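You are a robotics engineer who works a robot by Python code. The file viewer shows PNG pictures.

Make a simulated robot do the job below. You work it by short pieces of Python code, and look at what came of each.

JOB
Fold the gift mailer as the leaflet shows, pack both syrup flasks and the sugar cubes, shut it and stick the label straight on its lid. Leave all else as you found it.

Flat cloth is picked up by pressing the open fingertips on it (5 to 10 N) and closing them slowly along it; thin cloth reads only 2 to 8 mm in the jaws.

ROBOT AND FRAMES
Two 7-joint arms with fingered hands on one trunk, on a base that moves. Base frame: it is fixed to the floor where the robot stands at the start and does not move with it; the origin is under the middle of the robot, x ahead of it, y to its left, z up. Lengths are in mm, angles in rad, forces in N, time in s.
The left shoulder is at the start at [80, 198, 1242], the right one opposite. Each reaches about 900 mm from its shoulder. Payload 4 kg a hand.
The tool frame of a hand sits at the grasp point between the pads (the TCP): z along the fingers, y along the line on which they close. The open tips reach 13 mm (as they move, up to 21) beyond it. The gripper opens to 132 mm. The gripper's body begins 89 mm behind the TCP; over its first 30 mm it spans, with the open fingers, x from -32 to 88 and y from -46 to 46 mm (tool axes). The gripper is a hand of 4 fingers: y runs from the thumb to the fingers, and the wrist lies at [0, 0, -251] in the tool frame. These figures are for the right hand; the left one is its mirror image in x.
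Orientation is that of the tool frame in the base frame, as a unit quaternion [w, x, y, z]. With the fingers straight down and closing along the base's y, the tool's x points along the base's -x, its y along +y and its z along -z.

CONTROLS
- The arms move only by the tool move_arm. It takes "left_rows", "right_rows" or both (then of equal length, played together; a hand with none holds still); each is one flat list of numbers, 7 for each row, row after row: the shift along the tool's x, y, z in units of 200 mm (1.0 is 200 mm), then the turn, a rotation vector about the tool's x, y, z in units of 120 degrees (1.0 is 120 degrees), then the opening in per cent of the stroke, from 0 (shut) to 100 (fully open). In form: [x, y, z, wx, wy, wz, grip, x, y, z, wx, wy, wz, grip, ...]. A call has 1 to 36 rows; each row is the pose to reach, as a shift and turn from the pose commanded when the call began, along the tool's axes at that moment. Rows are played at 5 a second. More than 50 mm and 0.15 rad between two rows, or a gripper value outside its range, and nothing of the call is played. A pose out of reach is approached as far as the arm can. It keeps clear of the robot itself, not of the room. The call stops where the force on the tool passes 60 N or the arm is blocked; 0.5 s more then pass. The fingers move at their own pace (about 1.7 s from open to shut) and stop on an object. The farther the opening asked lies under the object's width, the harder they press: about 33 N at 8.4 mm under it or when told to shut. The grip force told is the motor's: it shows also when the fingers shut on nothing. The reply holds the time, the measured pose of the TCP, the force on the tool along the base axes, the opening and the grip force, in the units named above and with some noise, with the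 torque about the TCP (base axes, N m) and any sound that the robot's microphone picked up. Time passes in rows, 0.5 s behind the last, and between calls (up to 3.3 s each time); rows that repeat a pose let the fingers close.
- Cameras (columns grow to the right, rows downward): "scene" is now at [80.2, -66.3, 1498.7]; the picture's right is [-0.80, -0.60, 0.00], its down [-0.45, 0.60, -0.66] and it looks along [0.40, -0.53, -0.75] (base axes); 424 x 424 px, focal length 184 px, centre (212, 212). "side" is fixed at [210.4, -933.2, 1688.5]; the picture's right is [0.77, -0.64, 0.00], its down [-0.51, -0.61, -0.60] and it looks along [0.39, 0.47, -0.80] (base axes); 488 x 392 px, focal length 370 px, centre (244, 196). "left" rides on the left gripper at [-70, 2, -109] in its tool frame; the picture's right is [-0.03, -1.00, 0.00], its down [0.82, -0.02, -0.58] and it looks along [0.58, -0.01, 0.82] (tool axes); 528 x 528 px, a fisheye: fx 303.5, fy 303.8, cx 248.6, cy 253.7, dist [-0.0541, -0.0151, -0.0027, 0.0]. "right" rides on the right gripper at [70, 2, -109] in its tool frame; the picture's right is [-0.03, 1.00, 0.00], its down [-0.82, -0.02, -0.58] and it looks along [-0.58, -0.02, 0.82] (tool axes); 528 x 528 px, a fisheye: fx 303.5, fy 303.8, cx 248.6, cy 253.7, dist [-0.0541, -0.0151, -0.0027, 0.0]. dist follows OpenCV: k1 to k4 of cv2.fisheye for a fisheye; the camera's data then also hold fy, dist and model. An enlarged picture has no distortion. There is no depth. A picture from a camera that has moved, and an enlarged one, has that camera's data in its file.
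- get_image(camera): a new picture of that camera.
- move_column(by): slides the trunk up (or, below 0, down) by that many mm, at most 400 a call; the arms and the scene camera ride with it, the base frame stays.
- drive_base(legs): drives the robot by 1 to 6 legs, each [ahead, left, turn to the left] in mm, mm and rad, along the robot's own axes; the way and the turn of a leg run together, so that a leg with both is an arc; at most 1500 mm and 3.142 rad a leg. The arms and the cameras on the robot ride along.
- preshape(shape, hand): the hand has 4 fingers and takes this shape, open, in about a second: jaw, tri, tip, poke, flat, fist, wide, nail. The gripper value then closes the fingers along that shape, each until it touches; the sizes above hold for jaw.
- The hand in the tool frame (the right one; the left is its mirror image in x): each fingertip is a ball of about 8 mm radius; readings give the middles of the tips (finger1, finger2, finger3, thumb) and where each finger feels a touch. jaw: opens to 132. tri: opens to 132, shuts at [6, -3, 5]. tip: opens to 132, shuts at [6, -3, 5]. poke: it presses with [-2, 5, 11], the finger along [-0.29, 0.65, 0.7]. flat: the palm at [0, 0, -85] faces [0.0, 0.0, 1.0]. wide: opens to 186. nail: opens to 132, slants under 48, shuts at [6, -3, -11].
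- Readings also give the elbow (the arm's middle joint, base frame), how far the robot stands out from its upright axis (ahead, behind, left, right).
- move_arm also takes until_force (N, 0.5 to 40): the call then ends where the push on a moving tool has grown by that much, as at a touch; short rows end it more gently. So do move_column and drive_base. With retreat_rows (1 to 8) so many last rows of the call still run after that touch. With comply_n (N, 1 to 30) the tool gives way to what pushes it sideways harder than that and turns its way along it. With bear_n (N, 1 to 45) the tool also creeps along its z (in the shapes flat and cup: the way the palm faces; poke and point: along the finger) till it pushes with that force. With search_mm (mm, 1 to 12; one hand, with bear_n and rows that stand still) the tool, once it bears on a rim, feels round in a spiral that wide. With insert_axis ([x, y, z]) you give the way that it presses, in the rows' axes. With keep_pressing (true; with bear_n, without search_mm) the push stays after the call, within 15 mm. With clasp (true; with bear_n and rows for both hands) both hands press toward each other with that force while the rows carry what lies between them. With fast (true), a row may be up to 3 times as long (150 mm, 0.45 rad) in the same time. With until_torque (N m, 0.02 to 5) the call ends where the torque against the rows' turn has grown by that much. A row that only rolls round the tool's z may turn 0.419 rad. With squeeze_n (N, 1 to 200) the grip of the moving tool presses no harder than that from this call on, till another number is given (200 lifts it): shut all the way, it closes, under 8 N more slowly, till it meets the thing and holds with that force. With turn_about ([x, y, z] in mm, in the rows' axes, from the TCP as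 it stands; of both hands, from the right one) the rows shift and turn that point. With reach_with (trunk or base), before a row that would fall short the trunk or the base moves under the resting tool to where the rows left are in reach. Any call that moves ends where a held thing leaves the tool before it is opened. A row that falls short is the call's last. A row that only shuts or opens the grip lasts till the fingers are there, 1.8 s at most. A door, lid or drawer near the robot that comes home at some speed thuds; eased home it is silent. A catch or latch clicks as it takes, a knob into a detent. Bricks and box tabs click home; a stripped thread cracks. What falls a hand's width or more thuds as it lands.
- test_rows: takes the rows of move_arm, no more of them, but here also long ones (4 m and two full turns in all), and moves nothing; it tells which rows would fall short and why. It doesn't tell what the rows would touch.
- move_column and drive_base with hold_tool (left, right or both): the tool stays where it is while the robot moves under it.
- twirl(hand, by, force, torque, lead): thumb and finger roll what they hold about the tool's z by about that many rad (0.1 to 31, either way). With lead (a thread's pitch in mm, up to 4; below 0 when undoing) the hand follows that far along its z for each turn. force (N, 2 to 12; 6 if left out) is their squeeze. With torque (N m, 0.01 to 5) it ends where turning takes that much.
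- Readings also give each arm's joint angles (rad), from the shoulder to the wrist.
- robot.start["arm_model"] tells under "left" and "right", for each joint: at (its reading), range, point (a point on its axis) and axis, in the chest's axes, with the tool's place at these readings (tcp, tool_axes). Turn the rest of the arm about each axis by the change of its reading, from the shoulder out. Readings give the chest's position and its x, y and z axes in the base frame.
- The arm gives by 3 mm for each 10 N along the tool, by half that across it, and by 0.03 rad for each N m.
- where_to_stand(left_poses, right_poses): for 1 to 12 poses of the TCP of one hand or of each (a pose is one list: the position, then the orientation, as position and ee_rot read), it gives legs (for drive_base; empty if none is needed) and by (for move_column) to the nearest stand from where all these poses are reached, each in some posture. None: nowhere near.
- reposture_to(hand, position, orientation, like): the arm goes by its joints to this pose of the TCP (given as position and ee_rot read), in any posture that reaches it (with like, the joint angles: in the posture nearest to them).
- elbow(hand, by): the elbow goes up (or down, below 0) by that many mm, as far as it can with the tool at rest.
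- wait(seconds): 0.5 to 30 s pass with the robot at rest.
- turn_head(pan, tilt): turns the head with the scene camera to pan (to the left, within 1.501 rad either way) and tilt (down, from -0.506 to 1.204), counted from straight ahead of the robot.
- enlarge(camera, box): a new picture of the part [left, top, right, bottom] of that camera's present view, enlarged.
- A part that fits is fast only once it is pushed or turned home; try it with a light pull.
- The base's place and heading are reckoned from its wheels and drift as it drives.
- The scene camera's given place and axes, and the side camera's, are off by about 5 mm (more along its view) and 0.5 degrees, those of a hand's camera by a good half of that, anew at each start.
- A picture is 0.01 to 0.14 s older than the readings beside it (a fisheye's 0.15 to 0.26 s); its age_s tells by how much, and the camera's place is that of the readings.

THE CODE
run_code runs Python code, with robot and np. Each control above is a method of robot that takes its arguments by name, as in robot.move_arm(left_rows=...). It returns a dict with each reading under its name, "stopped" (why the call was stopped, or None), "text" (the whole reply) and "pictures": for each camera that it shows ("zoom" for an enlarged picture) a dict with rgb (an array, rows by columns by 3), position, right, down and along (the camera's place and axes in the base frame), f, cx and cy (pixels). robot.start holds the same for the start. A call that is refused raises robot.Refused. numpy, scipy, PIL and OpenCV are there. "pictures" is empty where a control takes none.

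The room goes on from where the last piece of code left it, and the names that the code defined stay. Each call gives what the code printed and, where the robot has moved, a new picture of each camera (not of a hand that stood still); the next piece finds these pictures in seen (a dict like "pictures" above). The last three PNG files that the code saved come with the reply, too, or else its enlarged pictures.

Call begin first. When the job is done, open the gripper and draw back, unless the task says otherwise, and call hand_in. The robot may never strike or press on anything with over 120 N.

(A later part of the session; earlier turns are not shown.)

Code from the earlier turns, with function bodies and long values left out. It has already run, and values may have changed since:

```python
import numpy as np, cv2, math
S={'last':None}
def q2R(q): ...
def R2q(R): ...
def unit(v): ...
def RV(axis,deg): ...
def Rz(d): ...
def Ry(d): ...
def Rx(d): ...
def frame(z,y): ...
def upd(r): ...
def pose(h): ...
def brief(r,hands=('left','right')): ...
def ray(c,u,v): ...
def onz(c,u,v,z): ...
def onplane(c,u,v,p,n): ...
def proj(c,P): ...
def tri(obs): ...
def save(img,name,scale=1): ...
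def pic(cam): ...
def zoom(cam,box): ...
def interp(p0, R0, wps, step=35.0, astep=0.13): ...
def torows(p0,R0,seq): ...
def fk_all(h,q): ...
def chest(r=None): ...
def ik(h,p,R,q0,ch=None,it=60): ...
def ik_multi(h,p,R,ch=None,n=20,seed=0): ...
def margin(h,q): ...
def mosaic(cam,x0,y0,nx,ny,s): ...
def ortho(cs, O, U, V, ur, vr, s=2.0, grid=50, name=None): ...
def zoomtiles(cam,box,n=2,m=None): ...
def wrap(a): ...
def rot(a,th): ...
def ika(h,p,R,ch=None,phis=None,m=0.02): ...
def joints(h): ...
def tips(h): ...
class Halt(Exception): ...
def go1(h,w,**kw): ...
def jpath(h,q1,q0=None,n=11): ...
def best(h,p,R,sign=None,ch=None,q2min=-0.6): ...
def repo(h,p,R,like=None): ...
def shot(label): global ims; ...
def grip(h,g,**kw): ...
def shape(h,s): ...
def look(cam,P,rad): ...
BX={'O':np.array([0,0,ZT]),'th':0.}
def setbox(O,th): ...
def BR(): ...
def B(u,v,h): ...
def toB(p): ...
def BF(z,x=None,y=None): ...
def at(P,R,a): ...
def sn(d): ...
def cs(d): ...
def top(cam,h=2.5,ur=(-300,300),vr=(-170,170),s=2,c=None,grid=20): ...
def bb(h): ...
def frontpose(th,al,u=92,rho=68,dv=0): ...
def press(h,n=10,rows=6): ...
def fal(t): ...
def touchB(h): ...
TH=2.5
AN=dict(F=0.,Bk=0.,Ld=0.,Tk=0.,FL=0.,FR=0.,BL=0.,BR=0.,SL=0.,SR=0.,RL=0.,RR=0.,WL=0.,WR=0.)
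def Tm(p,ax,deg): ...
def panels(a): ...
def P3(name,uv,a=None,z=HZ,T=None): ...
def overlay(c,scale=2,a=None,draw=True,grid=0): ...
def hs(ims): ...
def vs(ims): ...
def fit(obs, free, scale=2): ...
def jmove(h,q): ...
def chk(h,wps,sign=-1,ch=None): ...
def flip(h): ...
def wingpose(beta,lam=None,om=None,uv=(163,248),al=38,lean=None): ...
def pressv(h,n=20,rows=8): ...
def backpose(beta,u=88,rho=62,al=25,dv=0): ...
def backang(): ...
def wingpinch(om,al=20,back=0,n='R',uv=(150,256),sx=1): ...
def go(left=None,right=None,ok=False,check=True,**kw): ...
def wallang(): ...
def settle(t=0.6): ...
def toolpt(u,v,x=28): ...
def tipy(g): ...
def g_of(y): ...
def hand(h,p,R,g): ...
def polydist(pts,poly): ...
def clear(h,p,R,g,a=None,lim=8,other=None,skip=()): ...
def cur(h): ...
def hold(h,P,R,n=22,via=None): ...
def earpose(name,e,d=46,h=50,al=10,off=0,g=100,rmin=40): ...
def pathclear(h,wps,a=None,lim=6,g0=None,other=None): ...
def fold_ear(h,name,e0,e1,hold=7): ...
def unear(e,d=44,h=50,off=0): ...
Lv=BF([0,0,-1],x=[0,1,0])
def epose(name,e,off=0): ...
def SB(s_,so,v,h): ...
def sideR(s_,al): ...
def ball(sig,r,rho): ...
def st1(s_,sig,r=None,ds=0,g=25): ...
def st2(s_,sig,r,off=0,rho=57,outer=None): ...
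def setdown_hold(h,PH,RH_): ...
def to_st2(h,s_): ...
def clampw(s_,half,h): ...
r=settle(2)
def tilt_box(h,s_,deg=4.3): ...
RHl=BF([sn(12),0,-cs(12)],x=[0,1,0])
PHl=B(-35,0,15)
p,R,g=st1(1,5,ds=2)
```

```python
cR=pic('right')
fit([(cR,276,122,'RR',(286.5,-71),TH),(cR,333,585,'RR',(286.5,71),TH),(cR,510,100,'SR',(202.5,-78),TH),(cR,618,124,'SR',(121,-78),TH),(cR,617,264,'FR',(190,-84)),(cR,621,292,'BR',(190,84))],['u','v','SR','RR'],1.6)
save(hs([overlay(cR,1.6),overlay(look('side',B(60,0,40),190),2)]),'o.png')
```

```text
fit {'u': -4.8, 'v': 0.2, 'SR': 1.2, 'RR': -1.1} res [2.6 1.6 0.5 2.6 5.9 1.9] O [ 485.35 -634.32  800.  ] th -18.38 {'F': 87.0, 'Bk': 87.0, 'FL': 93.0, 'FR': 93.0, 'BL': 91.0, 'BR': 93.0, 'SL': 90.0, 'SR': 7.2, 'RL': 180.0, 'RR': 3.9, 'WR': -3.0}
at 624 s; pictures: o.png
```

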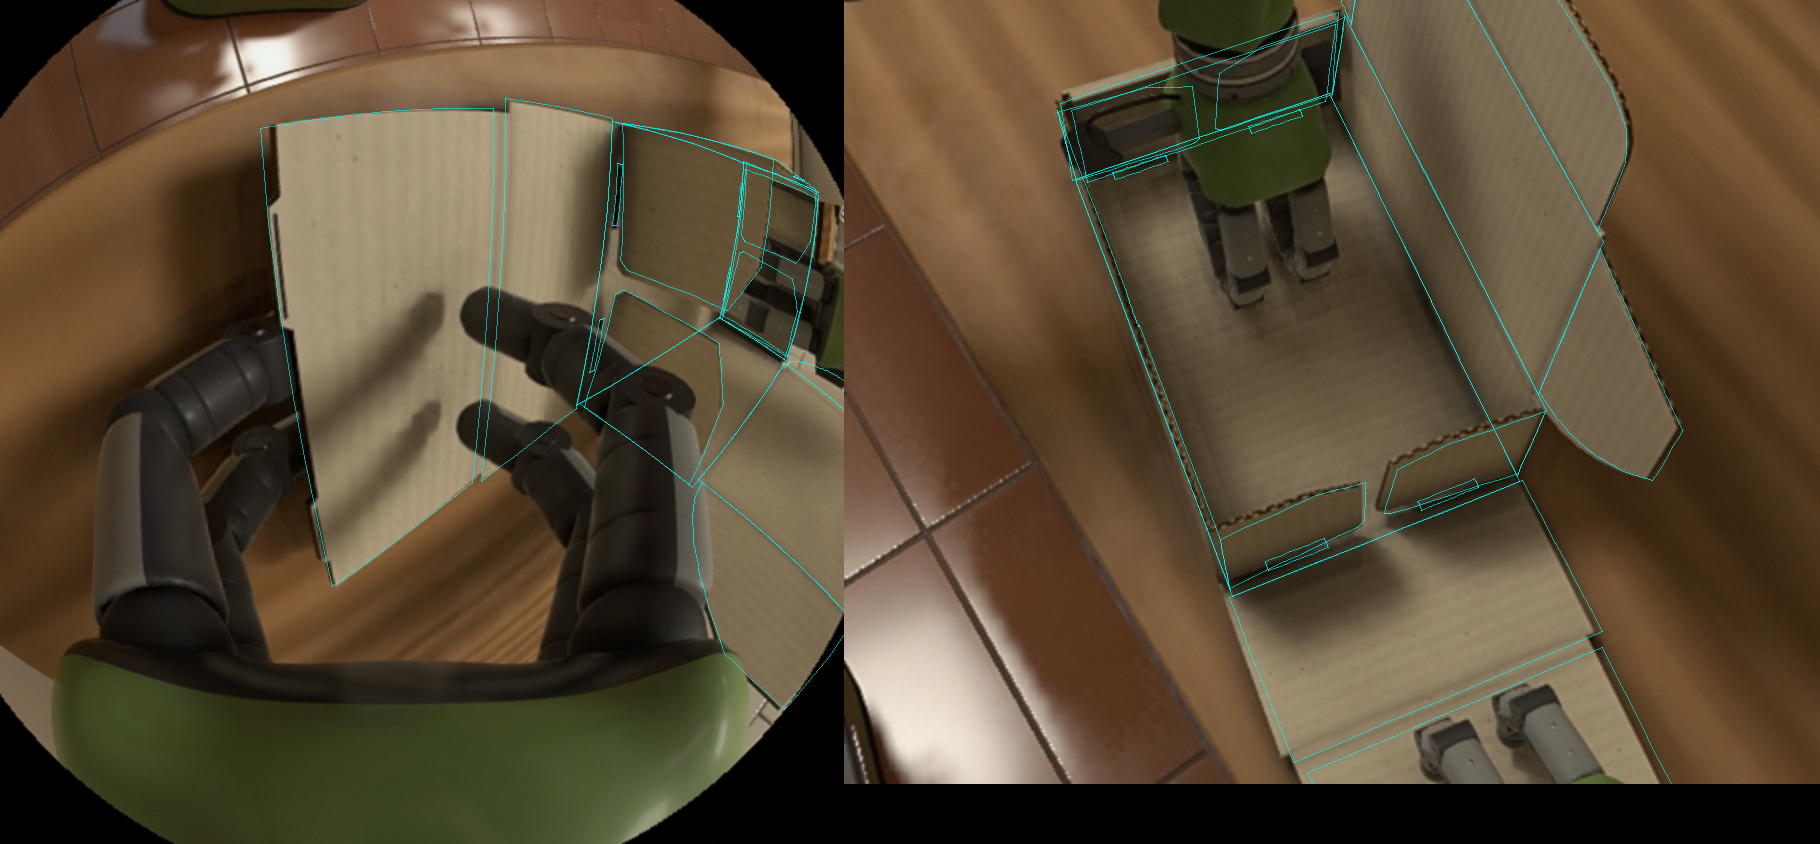

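```python
w=[st1(1,s,min(16,0.5*s)) for s in np.linspace(7,90,18)]+[st1(1,90,23),st1(1,90,30)]; w+=[w[-1]]*3
go(right=w); bb('right')
AN.update(SR=90,RR=30)
r=upd(robot.wait(seconds=6)); i1=overlay(pic('right'),1.6)
w=[st1(1,s,r) for s,r in ((90,15),(82,8),(74,3),(66,0),(61,0))]
go(right=w,quiet=True); settle()
AN.update(SR=67,RR=7)
save(hs([i1,overlay(pic('right'),1.6)]),'o.png')
```

```text
t=628.5 stopped=None
 right p=[ 459.8 -704.8  955.5] z=[ 0.07  0.2  -0.98] y=[0.31 0.93 0.21] F=[-0.8 -0.8  0.7] T=[-0.03  0.02 -0.01] w=31.5 g=0.1
  > left_mean force: [-3.96, 4.68, 20.59]
  > right_mean force: [-0.26, -1.69, 0.16]
  > right_touch: [-, -, [-17.3, -19.1, 9.6], [18.2, -19.5, 10.1]]
  > right joints allow a turn about the tool's z of: [3.665, -2.967]
  > stops so far: 2
right B [ 74.94  -2.02 155.5 ] tips [[50.1, -20.6, 153.7], [50.4, 15.7, 155.2], [99.0, 16.1, 145.4], [98.1, -20.6, 144.3]] F [ 1.01 -0.51  0.7 ] q [-0.15 -0.04  1.59  0.21  0.95 -2.14 -0.64]
at 637 s; pictures: scene, right, side, o.png
```

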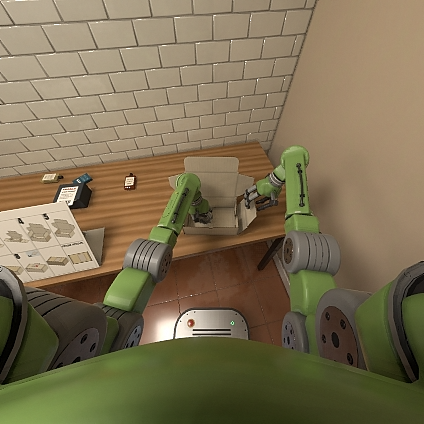

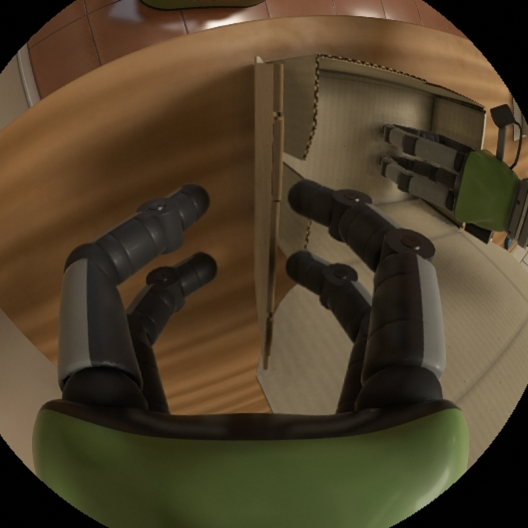

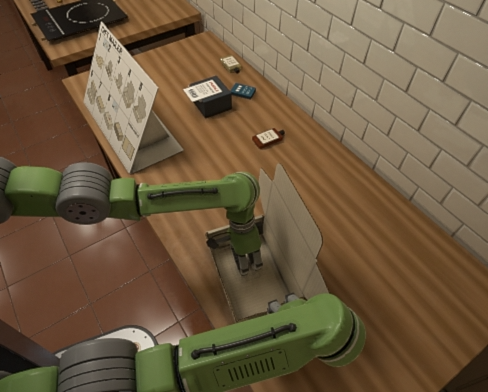

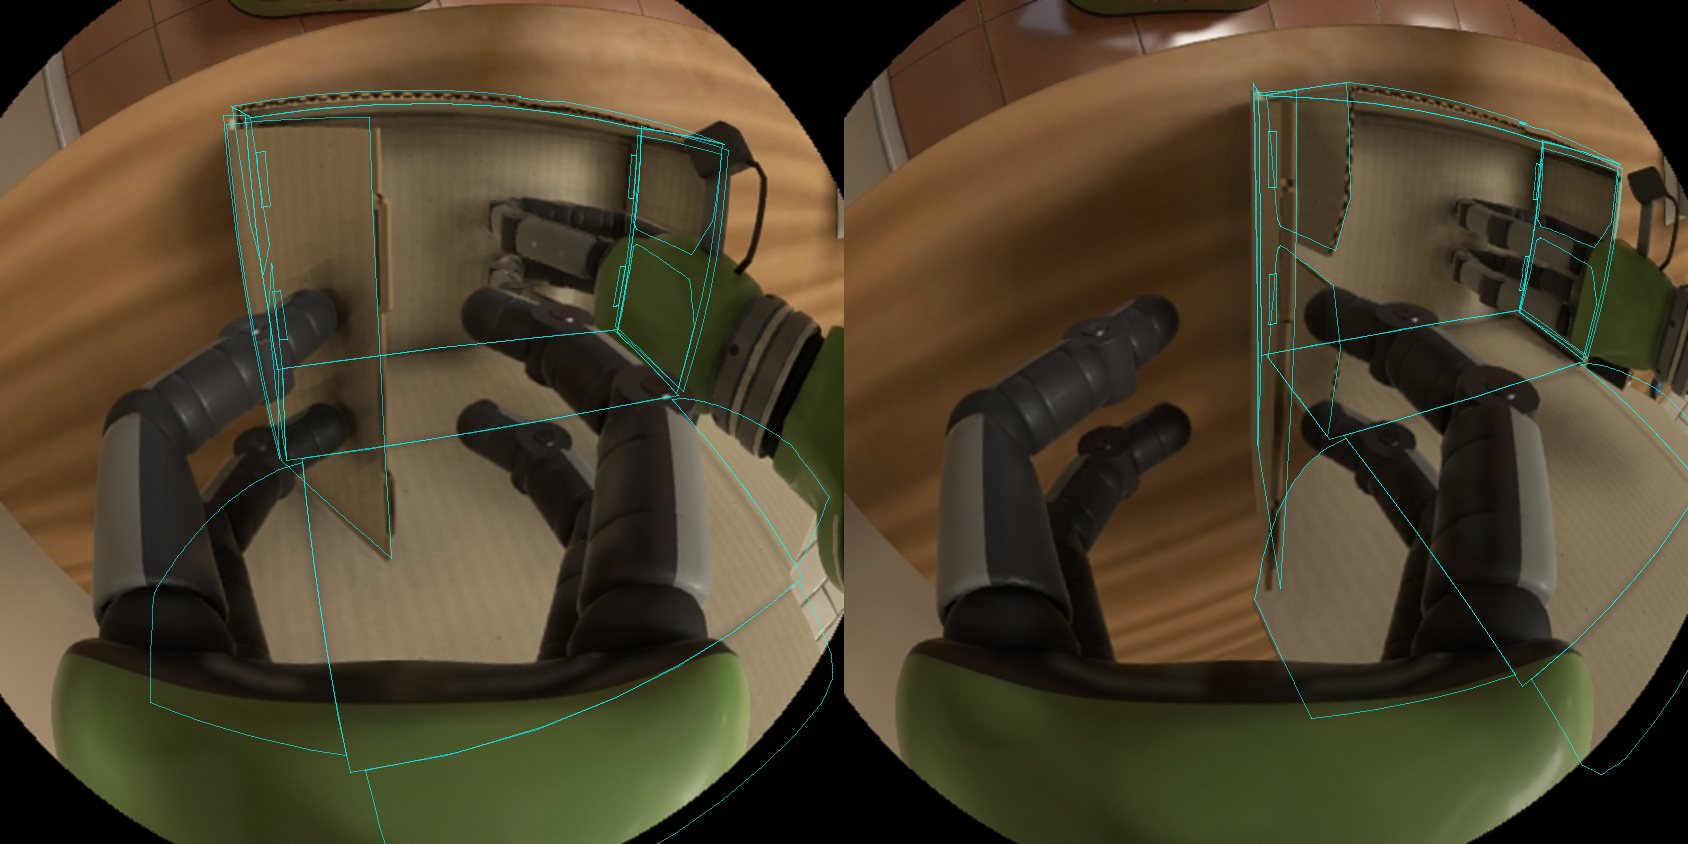

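```python
AN.update(SR=67,RR=5)
setbox(B(-0.5,0.8,0),BX['th'])
to_st2('right',1)
w=[st2(1,s,r) for s,r in ((67,5),(74,12),(81,15),(88,16),(90,25),(90,35),(90,45))]+[st2(1,90,r) for r in np.arange(49,106,4)]; w+=[w[-1]]*3
go(right=w); bb('right')
AN.update(SR=90,RR=105)
save(hs([overlay(pic('right'),1.6),overlay(pic('left'),1.6)]),'o.png')
```

```text
t=647.2 stopped=None
 right p=[ 456.  -726.4  876. ] z=[ 0.09  0.25 -0.96] y=[0.3  0.92 0.27] F=[-2.6 -5.8  3.2] T=[-0.06  0.06 -0.06] w=51.0 g=1.0
  > left_mean force: [-3.0, 6.59, 22.51]
  > right_mean force: [-2.91, -8.08, 1.67]
  > right_touch: [[22.6, 33.9, 14.9], -, [-19.7, -28.4, 7.6], [17.8, -27.8, 7.2]]
  > right joints allow a turn about the tool's z of: [3.84, -2.443]
  > stops so far: 2
right B [97.14  0.38 76.  ] tips [[63.3, -17.5, 80.4], [64.3, 18.0, 79.5], [128.5, 18.4, 62.0], [127.0, -16.8, 62.7]] F [ 6.32 -0.64  3.2 ] q [-0.07 -0.06  1.39  0.29  0.9  -1.94 -0.86]
at 647 s; pictures: scene, right, side, o.png
```

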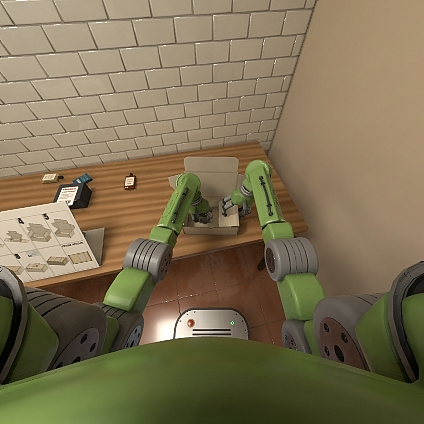

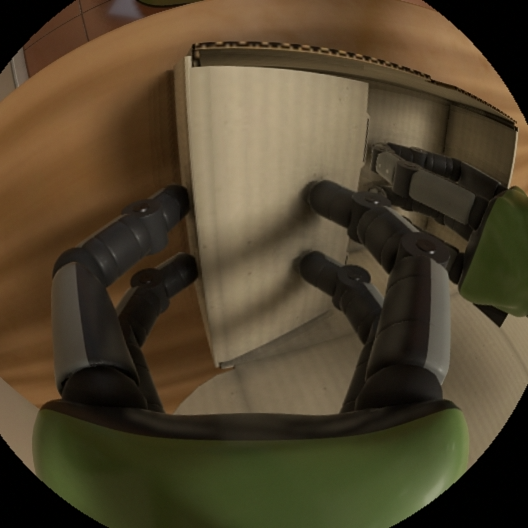

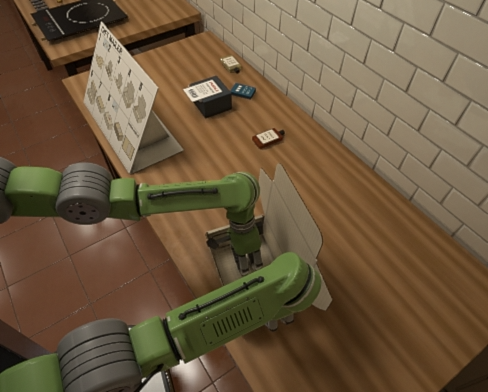

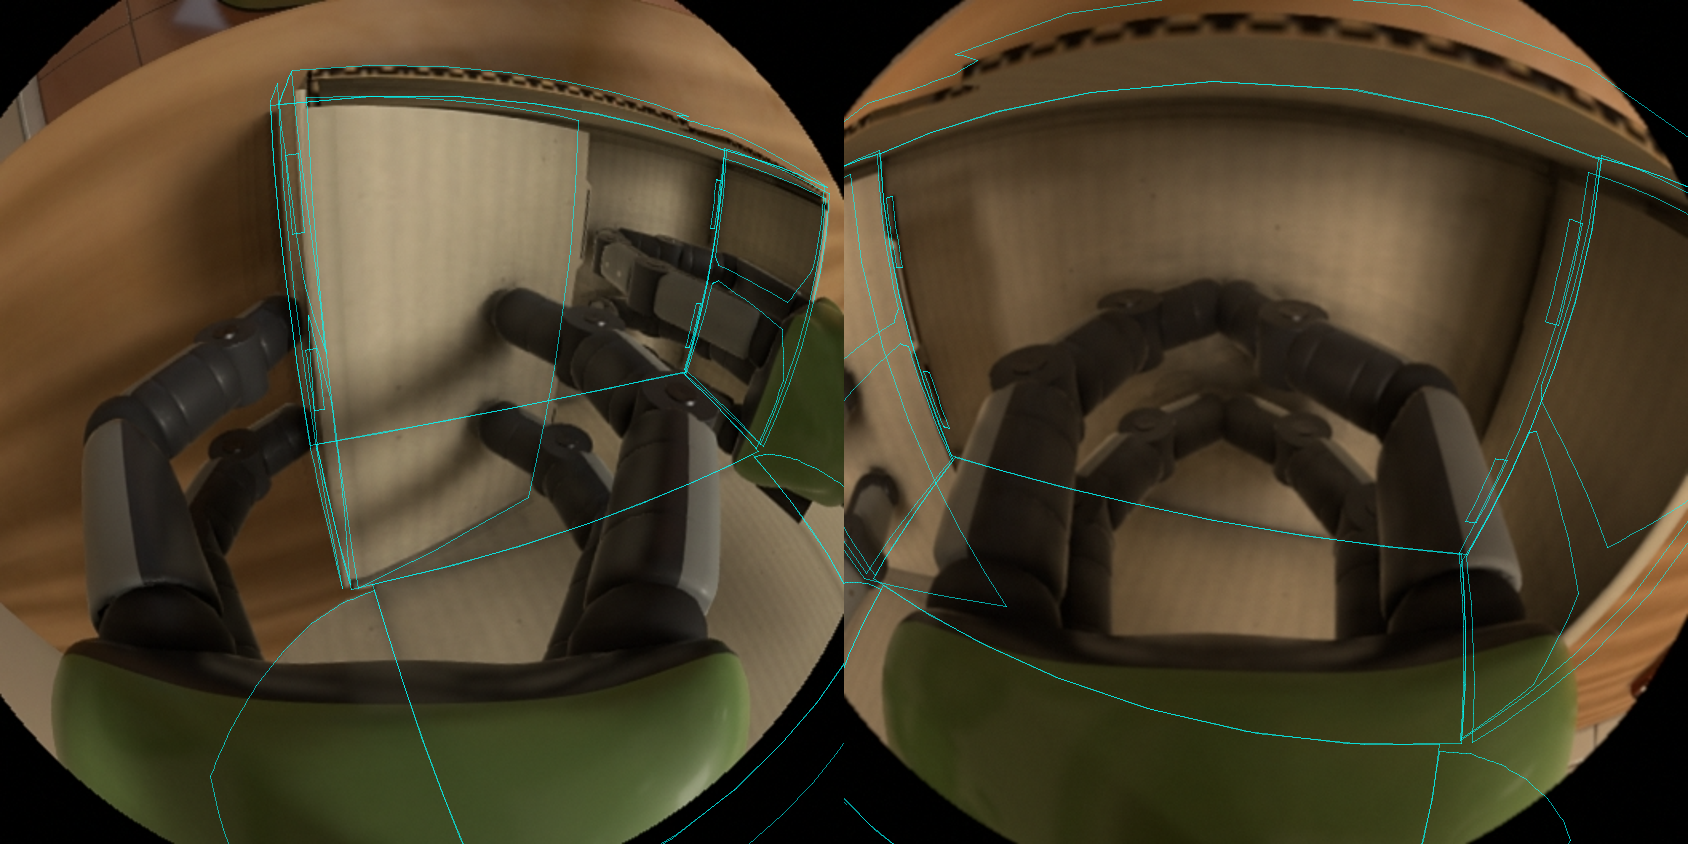

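```python
import inspect
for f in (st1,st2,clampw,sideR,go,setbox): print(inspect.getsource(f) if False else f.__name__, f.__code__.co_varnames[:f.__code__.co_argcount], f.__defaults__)
print(BX, AN)
print(pose('right'), pose('left'))
```

```text
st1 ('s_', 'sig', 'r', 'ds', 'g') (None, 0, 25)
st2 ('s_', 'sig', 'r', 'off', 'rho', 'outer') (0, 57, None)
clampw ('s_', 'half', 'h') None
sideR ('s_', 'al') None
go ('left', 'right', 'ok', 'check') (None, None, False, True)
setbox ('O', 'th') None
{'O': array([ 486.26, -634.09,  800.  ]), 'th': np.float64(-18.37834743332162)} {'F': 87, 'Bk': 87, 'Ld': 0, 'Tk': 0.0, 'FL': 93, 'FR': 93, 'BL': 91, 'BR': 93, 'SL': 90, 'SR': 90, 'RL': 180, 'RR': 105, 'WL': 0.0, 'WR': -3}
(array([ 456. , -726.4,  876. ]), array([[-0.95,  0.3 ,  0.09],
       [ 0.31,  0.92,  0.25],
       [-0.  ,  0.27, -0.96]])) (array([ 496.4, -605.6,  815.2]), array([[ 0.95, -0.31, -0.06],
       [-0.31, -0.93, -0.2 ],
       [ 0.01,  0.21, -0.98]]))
at 647 s; pictures: none, as the robot has not moved
```

```python
setbox(B(-2.5,1,0),BX['th'])
w=[st2(1,90,r) for r in np.arange(110,151,5)]
w.append(w[-1]); w.append(w[-1])
r=go(right=w)
print(tips('right'))
AN['RR']=150
settle(0.5)
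save(hs([overlay('right',1.5),overlay('left',1.5)]),'a.png') if 'save' in globals() else None
```

```text
t=649.9 stopped=None
 right p=[ 453.9 -732.5  847.8] z=[ 0.01  0.04 -1.  ] y=[0.32 0.95 0.04] F=[-3.4 -8.3  7.9] T=[-0.17  0.05 -0.03] w=35.0 g=3.5
  > left_mean force: [-1.96, 7.07, 21.22]
  > right_mean force: [-3.7, -12.12, 6.89]
  > right_touch: [[18.7, 9.2, 5.2], [-18.0, 9.4, 5.1], [-19.4, -19.0, 3.8], [18.0, -18.7, 4.2]]
  > right joints allow a turn about the tool's z of: [3.84, -2.443]
  > stops so far: 2
[[ 442.03 -711.46  845.57]
 [ 475.7  -724.3   846.59]
 [ 463.07 -761.9   842.74]
 [ 428.06 -749.3   842.79]]
Traceback (most recent call last):
  File "code96", line 8, in <module>
    save(hs([overlay('right',1.5),overlay('left',1.5)]),'a.png') if 'save' in globals() else None
             ~~~~~~~^^^^^^^^^^^^^
TypeError: string indices must be integers, not 'str'
at 651 s; pictures: scene, right, side
```

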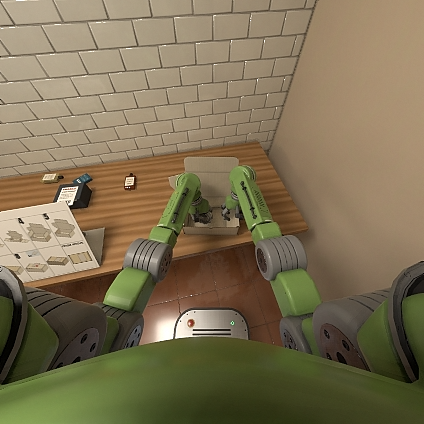

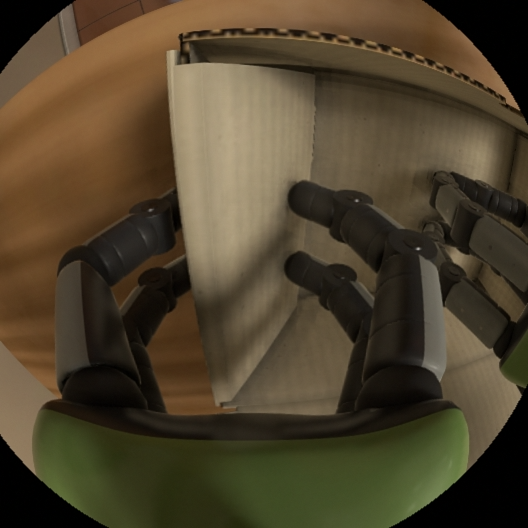

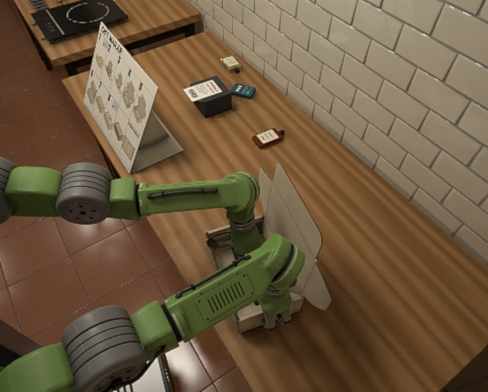

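```python
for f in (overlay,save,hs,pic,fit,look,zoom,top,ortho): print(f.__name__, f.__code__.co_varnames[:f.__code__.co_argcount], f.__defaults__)
c=pic('right')
im=overlay(c,2)
print(type(im))
save(im,'a.png')
print([toB(t) for t in tips('right')])
for hf,h in ((21,38),(19,36),(17,35),(15,34),(13,33),(12.5,33)):
    w=clampw(1,hf,h); print(toB(w[0]),w[2])
print(toB(pose('right')[0]))
```

```text
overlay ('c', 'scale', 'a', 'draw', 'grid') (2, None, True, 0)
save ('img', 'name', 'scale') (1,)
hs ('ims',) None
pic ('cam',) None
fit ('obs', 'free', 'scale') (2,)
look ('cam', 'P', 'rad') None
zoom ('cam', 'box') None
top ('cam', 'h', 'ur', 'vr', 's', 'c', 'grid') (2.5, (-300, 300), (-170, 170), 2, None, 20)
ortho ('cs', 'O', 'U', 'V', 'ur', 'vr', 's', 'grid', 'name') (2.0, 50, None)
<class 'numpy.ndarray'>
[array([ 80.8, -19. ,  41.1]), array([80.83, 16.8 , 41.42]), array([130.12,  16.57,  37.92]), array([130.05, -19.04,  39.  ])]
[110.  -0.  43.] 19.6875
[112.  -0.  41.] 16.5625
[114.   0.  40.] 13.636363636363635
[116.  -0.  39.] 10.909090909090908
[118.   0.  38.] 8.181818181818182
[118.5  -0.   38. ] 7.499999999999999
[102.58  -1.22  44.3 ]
at 651 s; pictures: a.png
```

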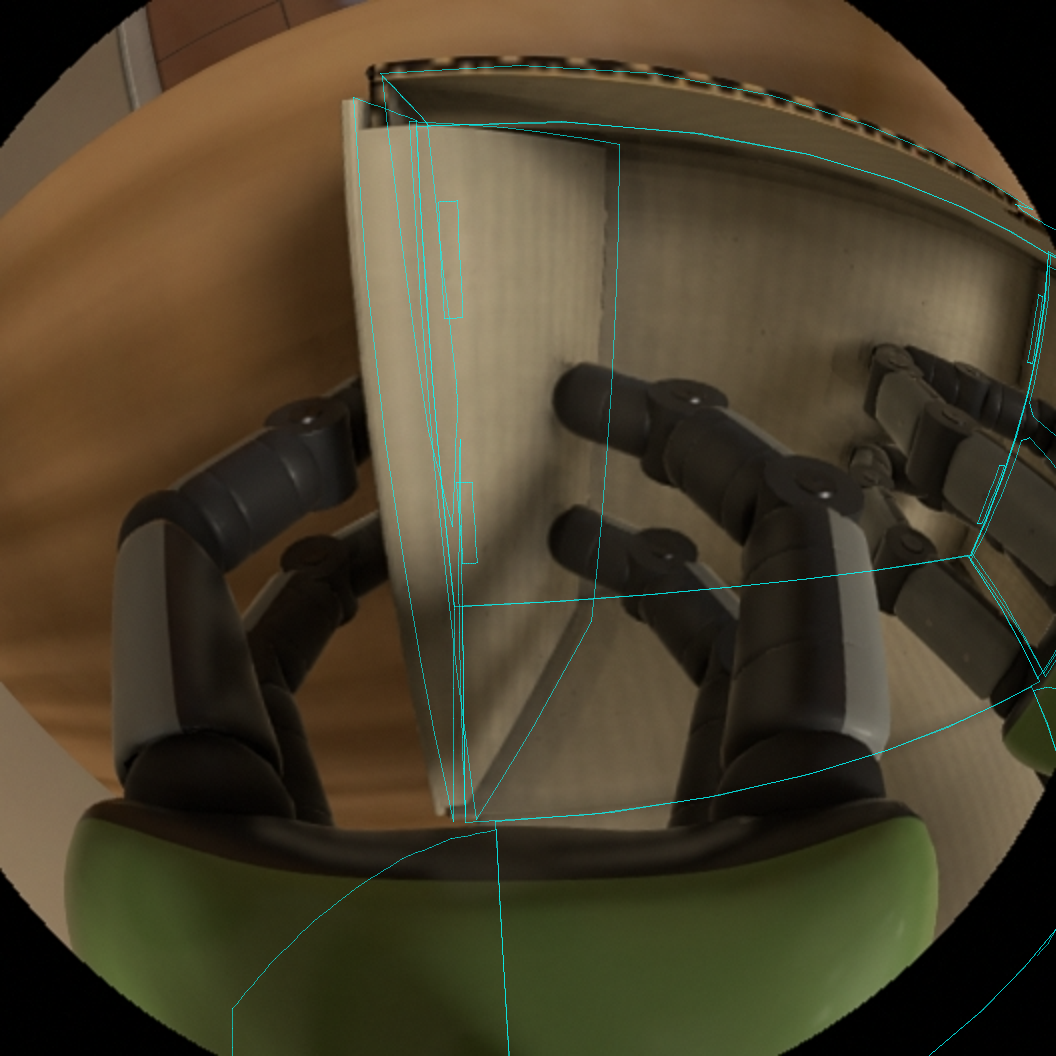

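```python
setbox(B(2.5,0,0),BX['th'])
w=[]
for hf,h in ((21,38),(19,36),(17,35),(15,34),(13,33),(12.5,33)):
    w+= [clampw(1,hf,h)]*2
r=go(right=w,squeeze_n=20)
print(r['text'][-600:])
print([toB(t) for t in tips('right')])
```

```text
t=653.3 stopped=None
 right p=[ 451.4 -740.9  842.2] z=[ 0.    0.02 -1.  ] y=[0.32 0.95 0.02] F=[ 0.1 12.   8.7] T=[ 0.25  0.   -0.05] w=27.7 g=19.5
  > right_touch: [[18.8, 11.1, 3.9], [-17.4, 10.3, 3.8], [-17.7, -12.1, 2.7], [18.2, -12.3, 2.9]]
  > right joints allow a turn about the tool's z of: [3.84, -2.443]
  > stops so far: 2
0], [18.5, -16.6, 2.8]]
right_touch: [[18.8, 11.1, 3.9], [-17.4, 10.3, 3.8], [-17.7, -12.1, 2.7], [18.2, -12.3, 2.9]]
right_joint angles: [-0.169, -0.003, 1.279, 0.286, 0.627, -1.894, -0.789]
right_elbow: [151.7, -700.4, 1131.5]
right joints allow a turn about the tool's z of: [3.84, -2.443]
trunk travel left (down, up): [-722.0, 118.0]
robot x, y, heading: [-31.9, -459.0, -0.315]
stands out: [608.0, 275.0, 282.0, 275.0]
chest position: [-35.7, -462.3, 1312.4]
chest axes: [[0.9504, -0.311, 0.0018], [0.311, 0.9504, -0.0016], [-0.0012, 0.0021, 1.0]]
head pan, tilt: [0.002, 0.998]
stops so far: 2
[array([ 97.27, -18.17,  40.69]), array([97.36, 18.43, 39.95]), array([128.74,  17.64,  38.89]), array([128.85, -18.96,  39.12])]
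at 653 s; pictures: scene, right, side
```

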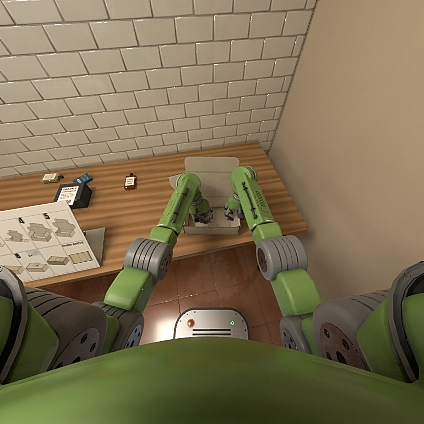

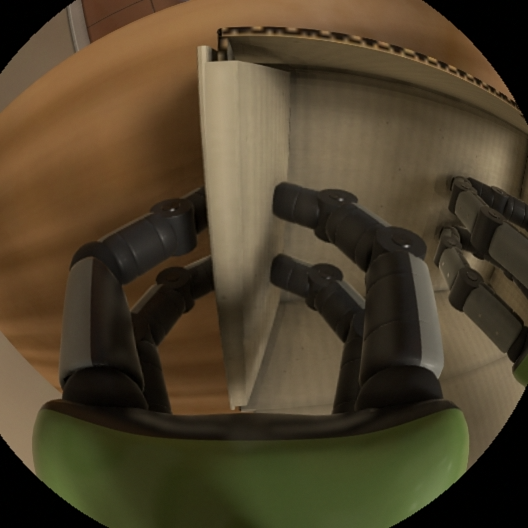

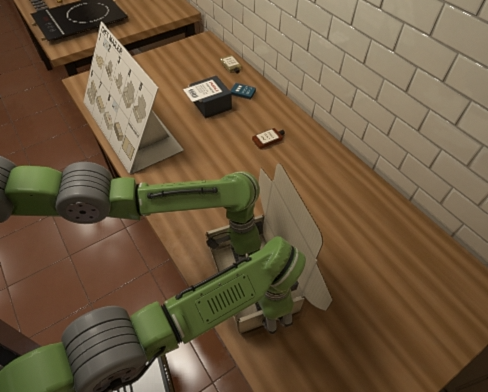

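```python
r=robot.wait(seconds=1.0); upd(r); print(r['text'][:900])
print([toB(t) for t in tips('right')])
z1=zoom('right',[170,10,330,170]); z2=zoom('right',[190,270,350,430])
c=pic('left')
save(hs([z1['rgb'],z2['rgb']]),'a.png')
save(overlay(c,2),'b.png')
```

```text
time_s: 654.3
left_position: [496.2, -605.7, 815.7]
left_ee_rot: [0.109, 0.981, -0.158, -0.013]
left_contact_force: [-3.2, 0.5, 21.4]
left_mean force: [-3.21, 0.34, 21.95]
left_still pressing with: 22
left_torque: [0.02, 0.26, -0.06]
left_width: 0.1
left_grip_force: 20.0
left_shape: jaw
left_fingertips: [[-18.2, 8.0, 5.1], [17.8, 7.3, 5.0], [18.4, -1.6, 3.6], [-18.9, -0.9, 3.7]]
left_joint angles: [-0.237, 0.065, 1.059, 0.419, 0.77, -1.792, -0.791]
left_elbow: [254.8, -394.8, 1106.7]
right_position: [451.4, -741.0, 842.2]
right_ee_rot: [0.001, 0.161, 0.987, 0.009]
right_contact_force: [0.3, 11.9, 8.1]
right_mean force: [0.22, 12.1, 8.35]
right_torque: [0.25, 0.01, -0.03]
right_width: 27.7
right_grip_force: 19.9
right_shape: jaw
right_fingertips: [[17.8, 15.0, 1.8], [-18.8, 15.0, 2.5], [-18.1, -16.4, 3.0], [18.5, -16.6, 2.8]]
right_touch: [[18.9, 11.2, 3.3], [-18.8, 10.0, 3.0], [-18.5, -1
[array([ 97.37, -18.14,  40.69]), array([97.45, 18.46, 39.95]), array([128.84,  17.68,  38.89]), array([128.94, -18.92,  39.12])]
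at 654 s; pictures: scene, side, a.png, b.png
```

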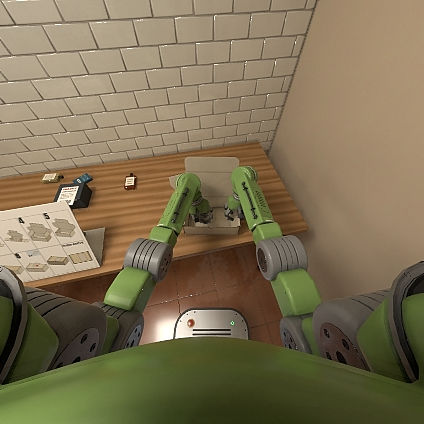

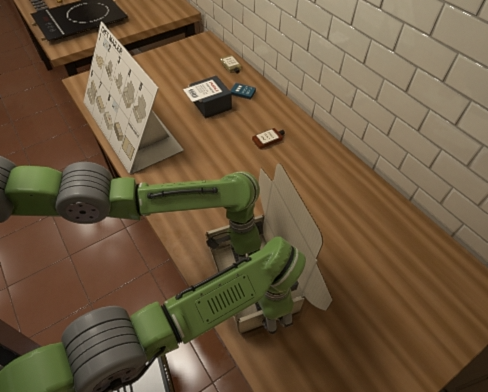

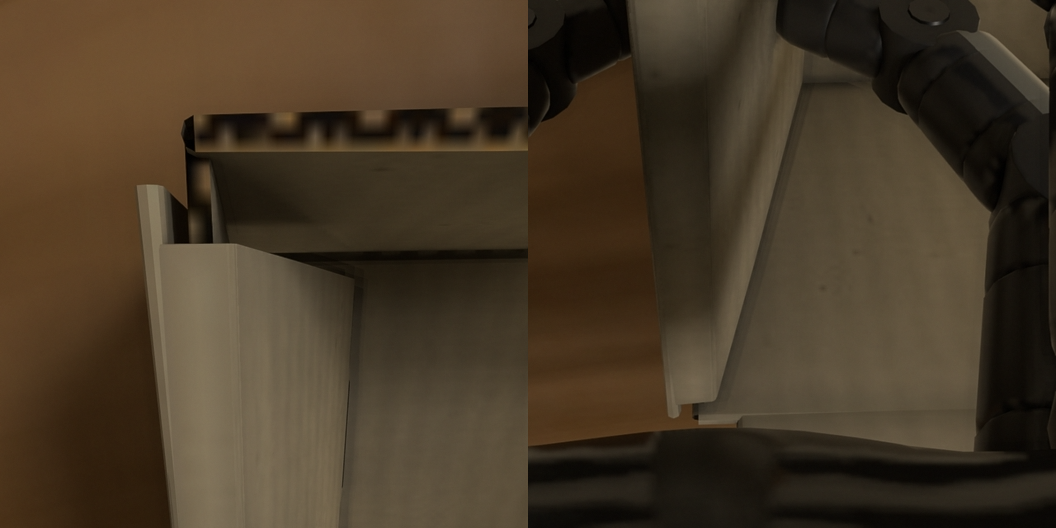

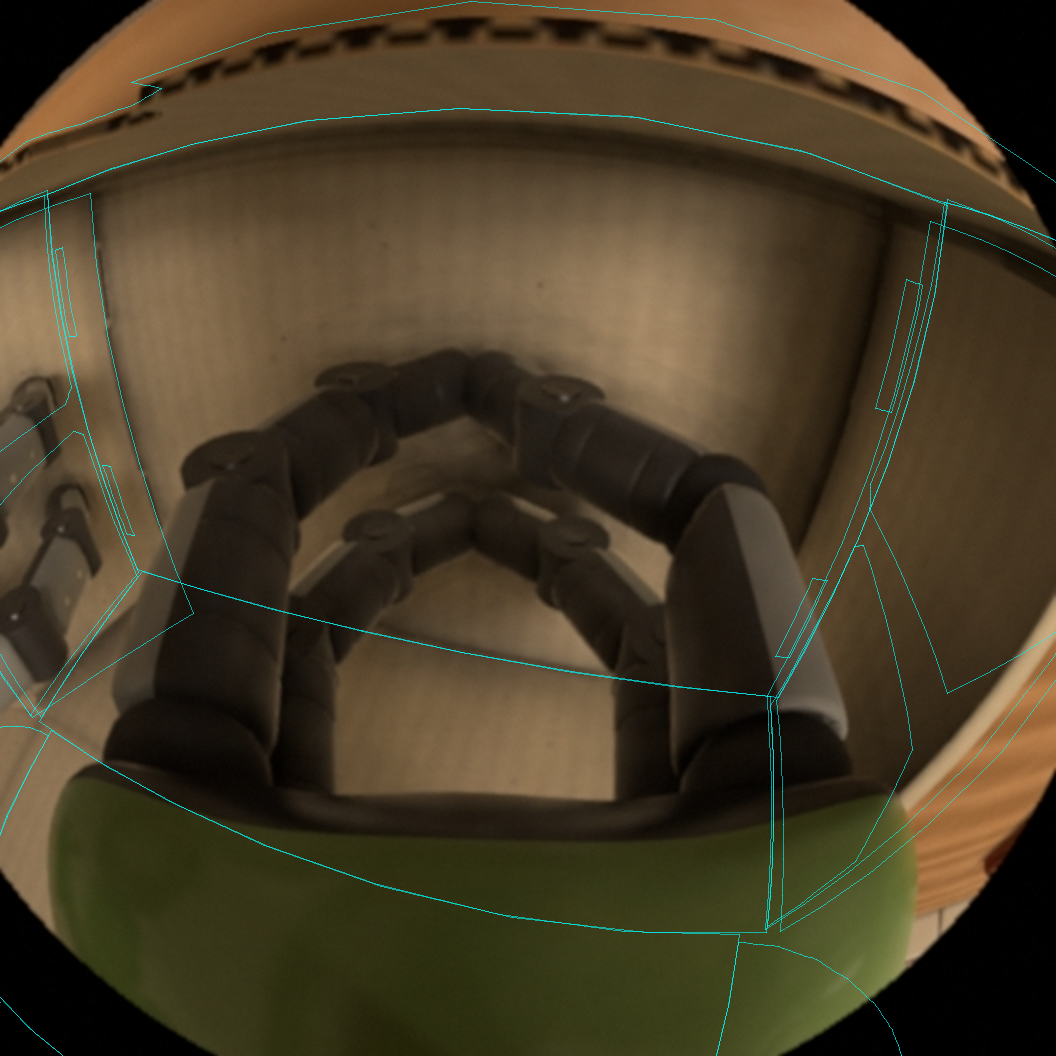

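```python
w=[clampw(1,12.5,35),clampw(1,12.5,36),clampw(1,12.5,36),clampw(1,12.5,36),clampw(1,12.5,36),clampw(1,12.5,36)]
r=go(right=w,squeeze_n=28)
print([l for l in r['text'].split('\n') if 'heard' in l or 'width' in l])
print([toB(t) for t in tips('right')])
```

```text
t=655.7 stopped=None
 right p=[ 450.  -746.7  839.5] z=[ 0.   -0.01 -1.  ] y=[ 0.32  0.95 -0.01] F=[2.5 9.3 7.1] T=[ 0.06  0.04 -0.03] w=21.8 g=28.1
  > left_mean force: [-3.16, -0.94, 22.37]
  > right_mean force: [1.86, 9.67, 7.39]
  > right_touch: [[17.7, 3.7, 0.3], [-18.1, 4.1, 0.0], [-17.3, -6.0, 0.8], [18.9, -5.1, 1.2]]
  > right joints allow a turn about the tool's z of: [3.84, -2.269]
  > stops so far: 2
['left_width: 0.1', 'right_width: 21.8']
[array([108.59, -17.8 ,  38.99]), array([109.71,  18.89,  39.91]), array([128.71,  17.79,  38.81]), array([128.09, -18.61,  37.9 ])]
at 656 s; pictures: scene, right, side
```

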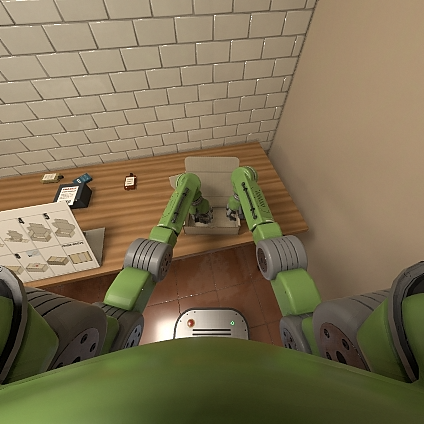

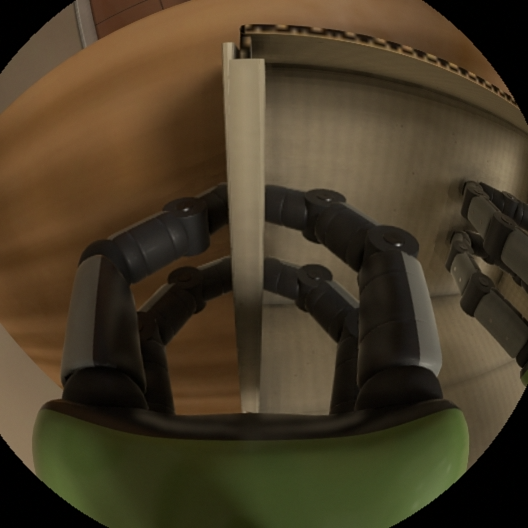

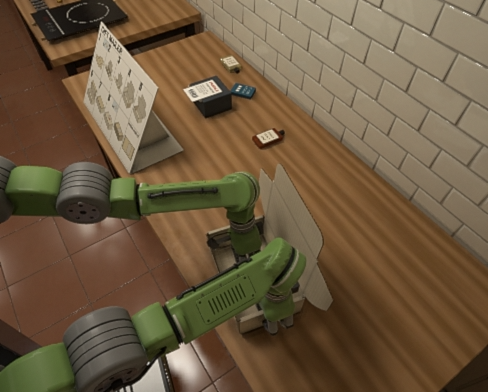

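```python
print(r['text'])
r=robot.wait(seconds=2.0); upd(r); print([l for l in r['text'].split('\n') if 'heard' in l or 'width' in l or 'force' in l])
z1=zoom('left',[0,60,160,330])
save(z1['rgb'],'a.png')
```

```text
time_s: 655.7
left_position: [497.3, -608.2, 815.7]
left_ee_rot: [0.109, 0.981, -0.158, -0.012]
left_contact_force: [-3.3, -0.9, 21.2]
left_mean force: [-3.16, -0.94, 22.37]
left_still pressing with: 22
left_torque: [-0.05, 0.28, -0.02]
left_width: 0.1
left_grip_force: 19.9
left_shape: jaw
left_fingertips: [[-18.3, 9.3, 5.1], [17.8, 7.3, 5.0], [18.4, -1.6, 3.6], [-18.9, -0.9, 3.7]]
left_joint angles: [-0.237, 0.063, 1.059, 0.419, 0.77, -1.791, -0.791]
left_elbow: [254.8, -394.8, 1106.7]
right_position: [450.0, -746.7, 839.5]
right_ee_rot: [0.001, 0.16, 0.987, -0.003]
right_contact_force: [2.5, 9.3, 7.1]
right_mean force: [1.86, 9.67, 7.39]
right_torque: [0.06, 0.04, -0.03]
right_width: 21.8
right_grip_force: 28.1
right_shape: jaw
right_fingertips: [[17.9, 9.7, 0.4], [-18.8, 8.6, -0.4], [-17.7, -10.4, 0.8], [18.7, -9.8, 1.6]]
right_touch: [[17.7, 3.7, 0.3], [-18.1, 4.1, 0.0], [-17.3, -6.0, 0.8], [18.9, -5.1, 1.2]]
right_joint angles: [-0.168, 0.0, 1.271, 0.286, 0.602, -1.894, -0.792]
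right_elbow: [151.4, -702.8, 1128.8]
right joints allow a turn about the tool's z of: [3.84, -2.269]
trunk travel left (down, up): [-722.0, 118.0]
robot x, y, heading: [-31.9, -459.1, -0.315]
stands out: [609.0, 275.0, 281.0, 275.0]
chest position: [-35.1, -461.5, 1311.6]
chest axes: [[0.9504, -0.3112, 0.0012], [0.3112, 0.9504, -0.0011], [-0.0008, 0.0015, 1.0]]
head pan, tilt: [0.002, 0.998]
stops so far: 2
['left_contact_force: [-3.2, -0.3, 21.5]', 'left_mean force: [-3.51, -1.24, 21.88]', 'left_width: 0.1', 'left_grip_force: 20.3', 'right_contact_force: [1.3, 8.1, 7.5]', 'right_mean force: [2.04, 9.33, 6.81]', 'right_width: 21.8', 'right_grip_force: 28.2']
at 658 s; pictures: scene, side, a.png
```

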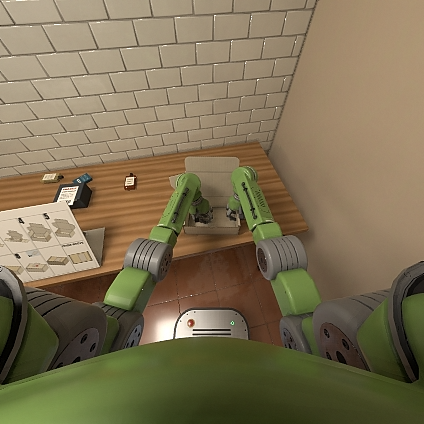

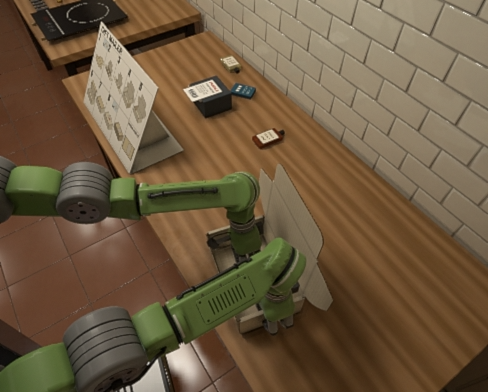

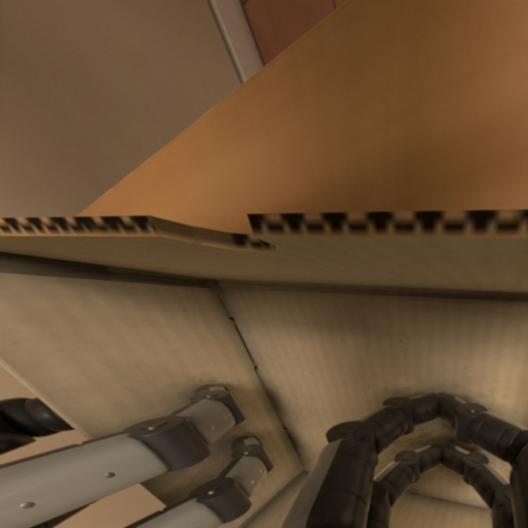

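```python
p,R,g=clampw(1,12.5,37)[:3]
U=B(1,0,0)-B(0,0,0)
w=[(p-U*1.5,R,g)]*3+[(p-U*3,R,g)]*4
r=go(right=w)
print([l for l in r['text'].split('\n') if 'heard' in l or 'width' in l])
r=robot.wait(seconds=3.0); upd(r); print([l for l in r['text'].split('\n') if 'heard' in l or 'width' in l or 'force' in l])
print([toB(t) for t in tips('right')])
```

```text
t=659.2 stopped=None
 right p=[ 450.1 -746.4  839.7] z=[-0.01 -0.01 -1.  ] y=[ 0.32  0.95 -0.01] F=[1.9 3.7 3.7] T=[0.03 0.02 0.01] w=21.8 g=27.6
  > left_mean force: [-3.53, 0.88, 22.5]
  > right_mean force: [1.47, 4.59, 3.2]
  > right_touch: [[17.6, 3.8, 0.4], [-17.9, 4.1, 0.8], [-17.5, -6.3, 0.7], [18.1, -5.4, 1.3]]
  > right joints allow a turn about the tool's z of: [3.84, -2.269]
  > stops so far: 2
['left_width: 0.1', 'right_width: 21.8']
['left_contact_force: [-2.9, 0.7, 23.1]', 'left_mean force: [-3.88, 0.53, 22.88]', 'left_width: 0.1', 'left_grip_force: 20.0', 'right_contact_force: [1.4, 3.9, 3.5]', 'right_mean force: [1.3, 4.32, 3.49]', 'right_width: 21.8', 'right_grip_force: 27.8']
[array([108.27, -17.8 ,  39.26]), array([110.39,  18.3 ,  39.69]), array([128.4 ,  17.78,  38.94]), array([127.78, -18.62,  38.23])]
at 662 s; pictures: scene, side
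```

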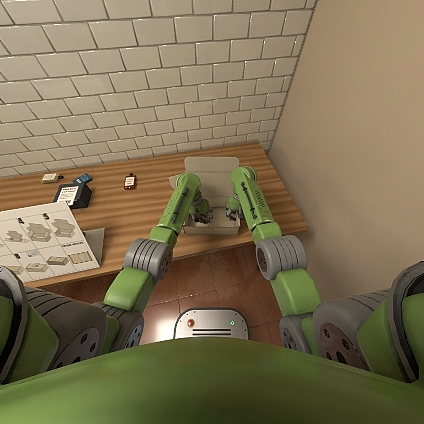

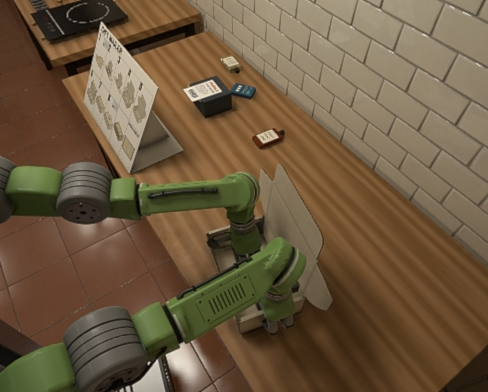

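```python
p,R,g=clampw(1,12.5,37)[:3]
r=go(right=[(p-U*3,R,20)]*3+[(p-U*4,R,32)]*4)
print([l for l in r['text'].split('\n') if 'heard' in l or 'width' in l])
r=robot.wait(seconds=1.5); upd(r); print([l for l in r['text'].split('\n') if 'heard' in l or 'width' in l or 'force' in l])
print([toB(t) for t in tips('right')])
AN['RR']=180
z1=zoom('left',[0,150,160,330]); 
save(hs([z1['rgb'],zoom('right',[170,10,330,170])['rgb']]),'a.png')
save(overlay(pic('right'),2),'b.png')
```

```text
t=663.7 stopped=None
 right p=[ 449.5 -746.3  839.9] z=[-0.  0. -1.] y=[ 0.32  0.95 -0.  ] F=[-0.1 -0.1  0.1] T=[-0.01 -0.02  0.01] w=42.1 g=0.1
  > left_mean force: [-3.71, 1.3, 21.86]
  > right_mean force: [-0.06, 0.15, -0.04]
  > right joints allow a turn about the tool's z of: [3.84, -2.443]
  > heard: click, click
  > stops so far: 2
['left_width: 0.1', 'right_width: 42.1', 'heard: click, click']
['left_contact_force: [-3.4, 1.5, 21.9]', 'left_mean force: [-3.47, 1.12, 21.72]', 'left_width: 0.1', 'left_grip_force: 20.1', 'right_contact_force: [0.5, -0.1, -0.2]', 'right_mean force: [-0.06, 0.12, -0.11]', 'right_width: 42.1', 'right_grip_force: 0.1']
[array([ 89.53, -18.4 ,  35.1 ]), array([88.16, 17.4 , 34.3 ]), array([147.16,  17.67,  34.7 ]), array([147.73, -17.63,  35.5 ])]
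at 665 s; pictures: scene, right, side, a.png, b.png
```

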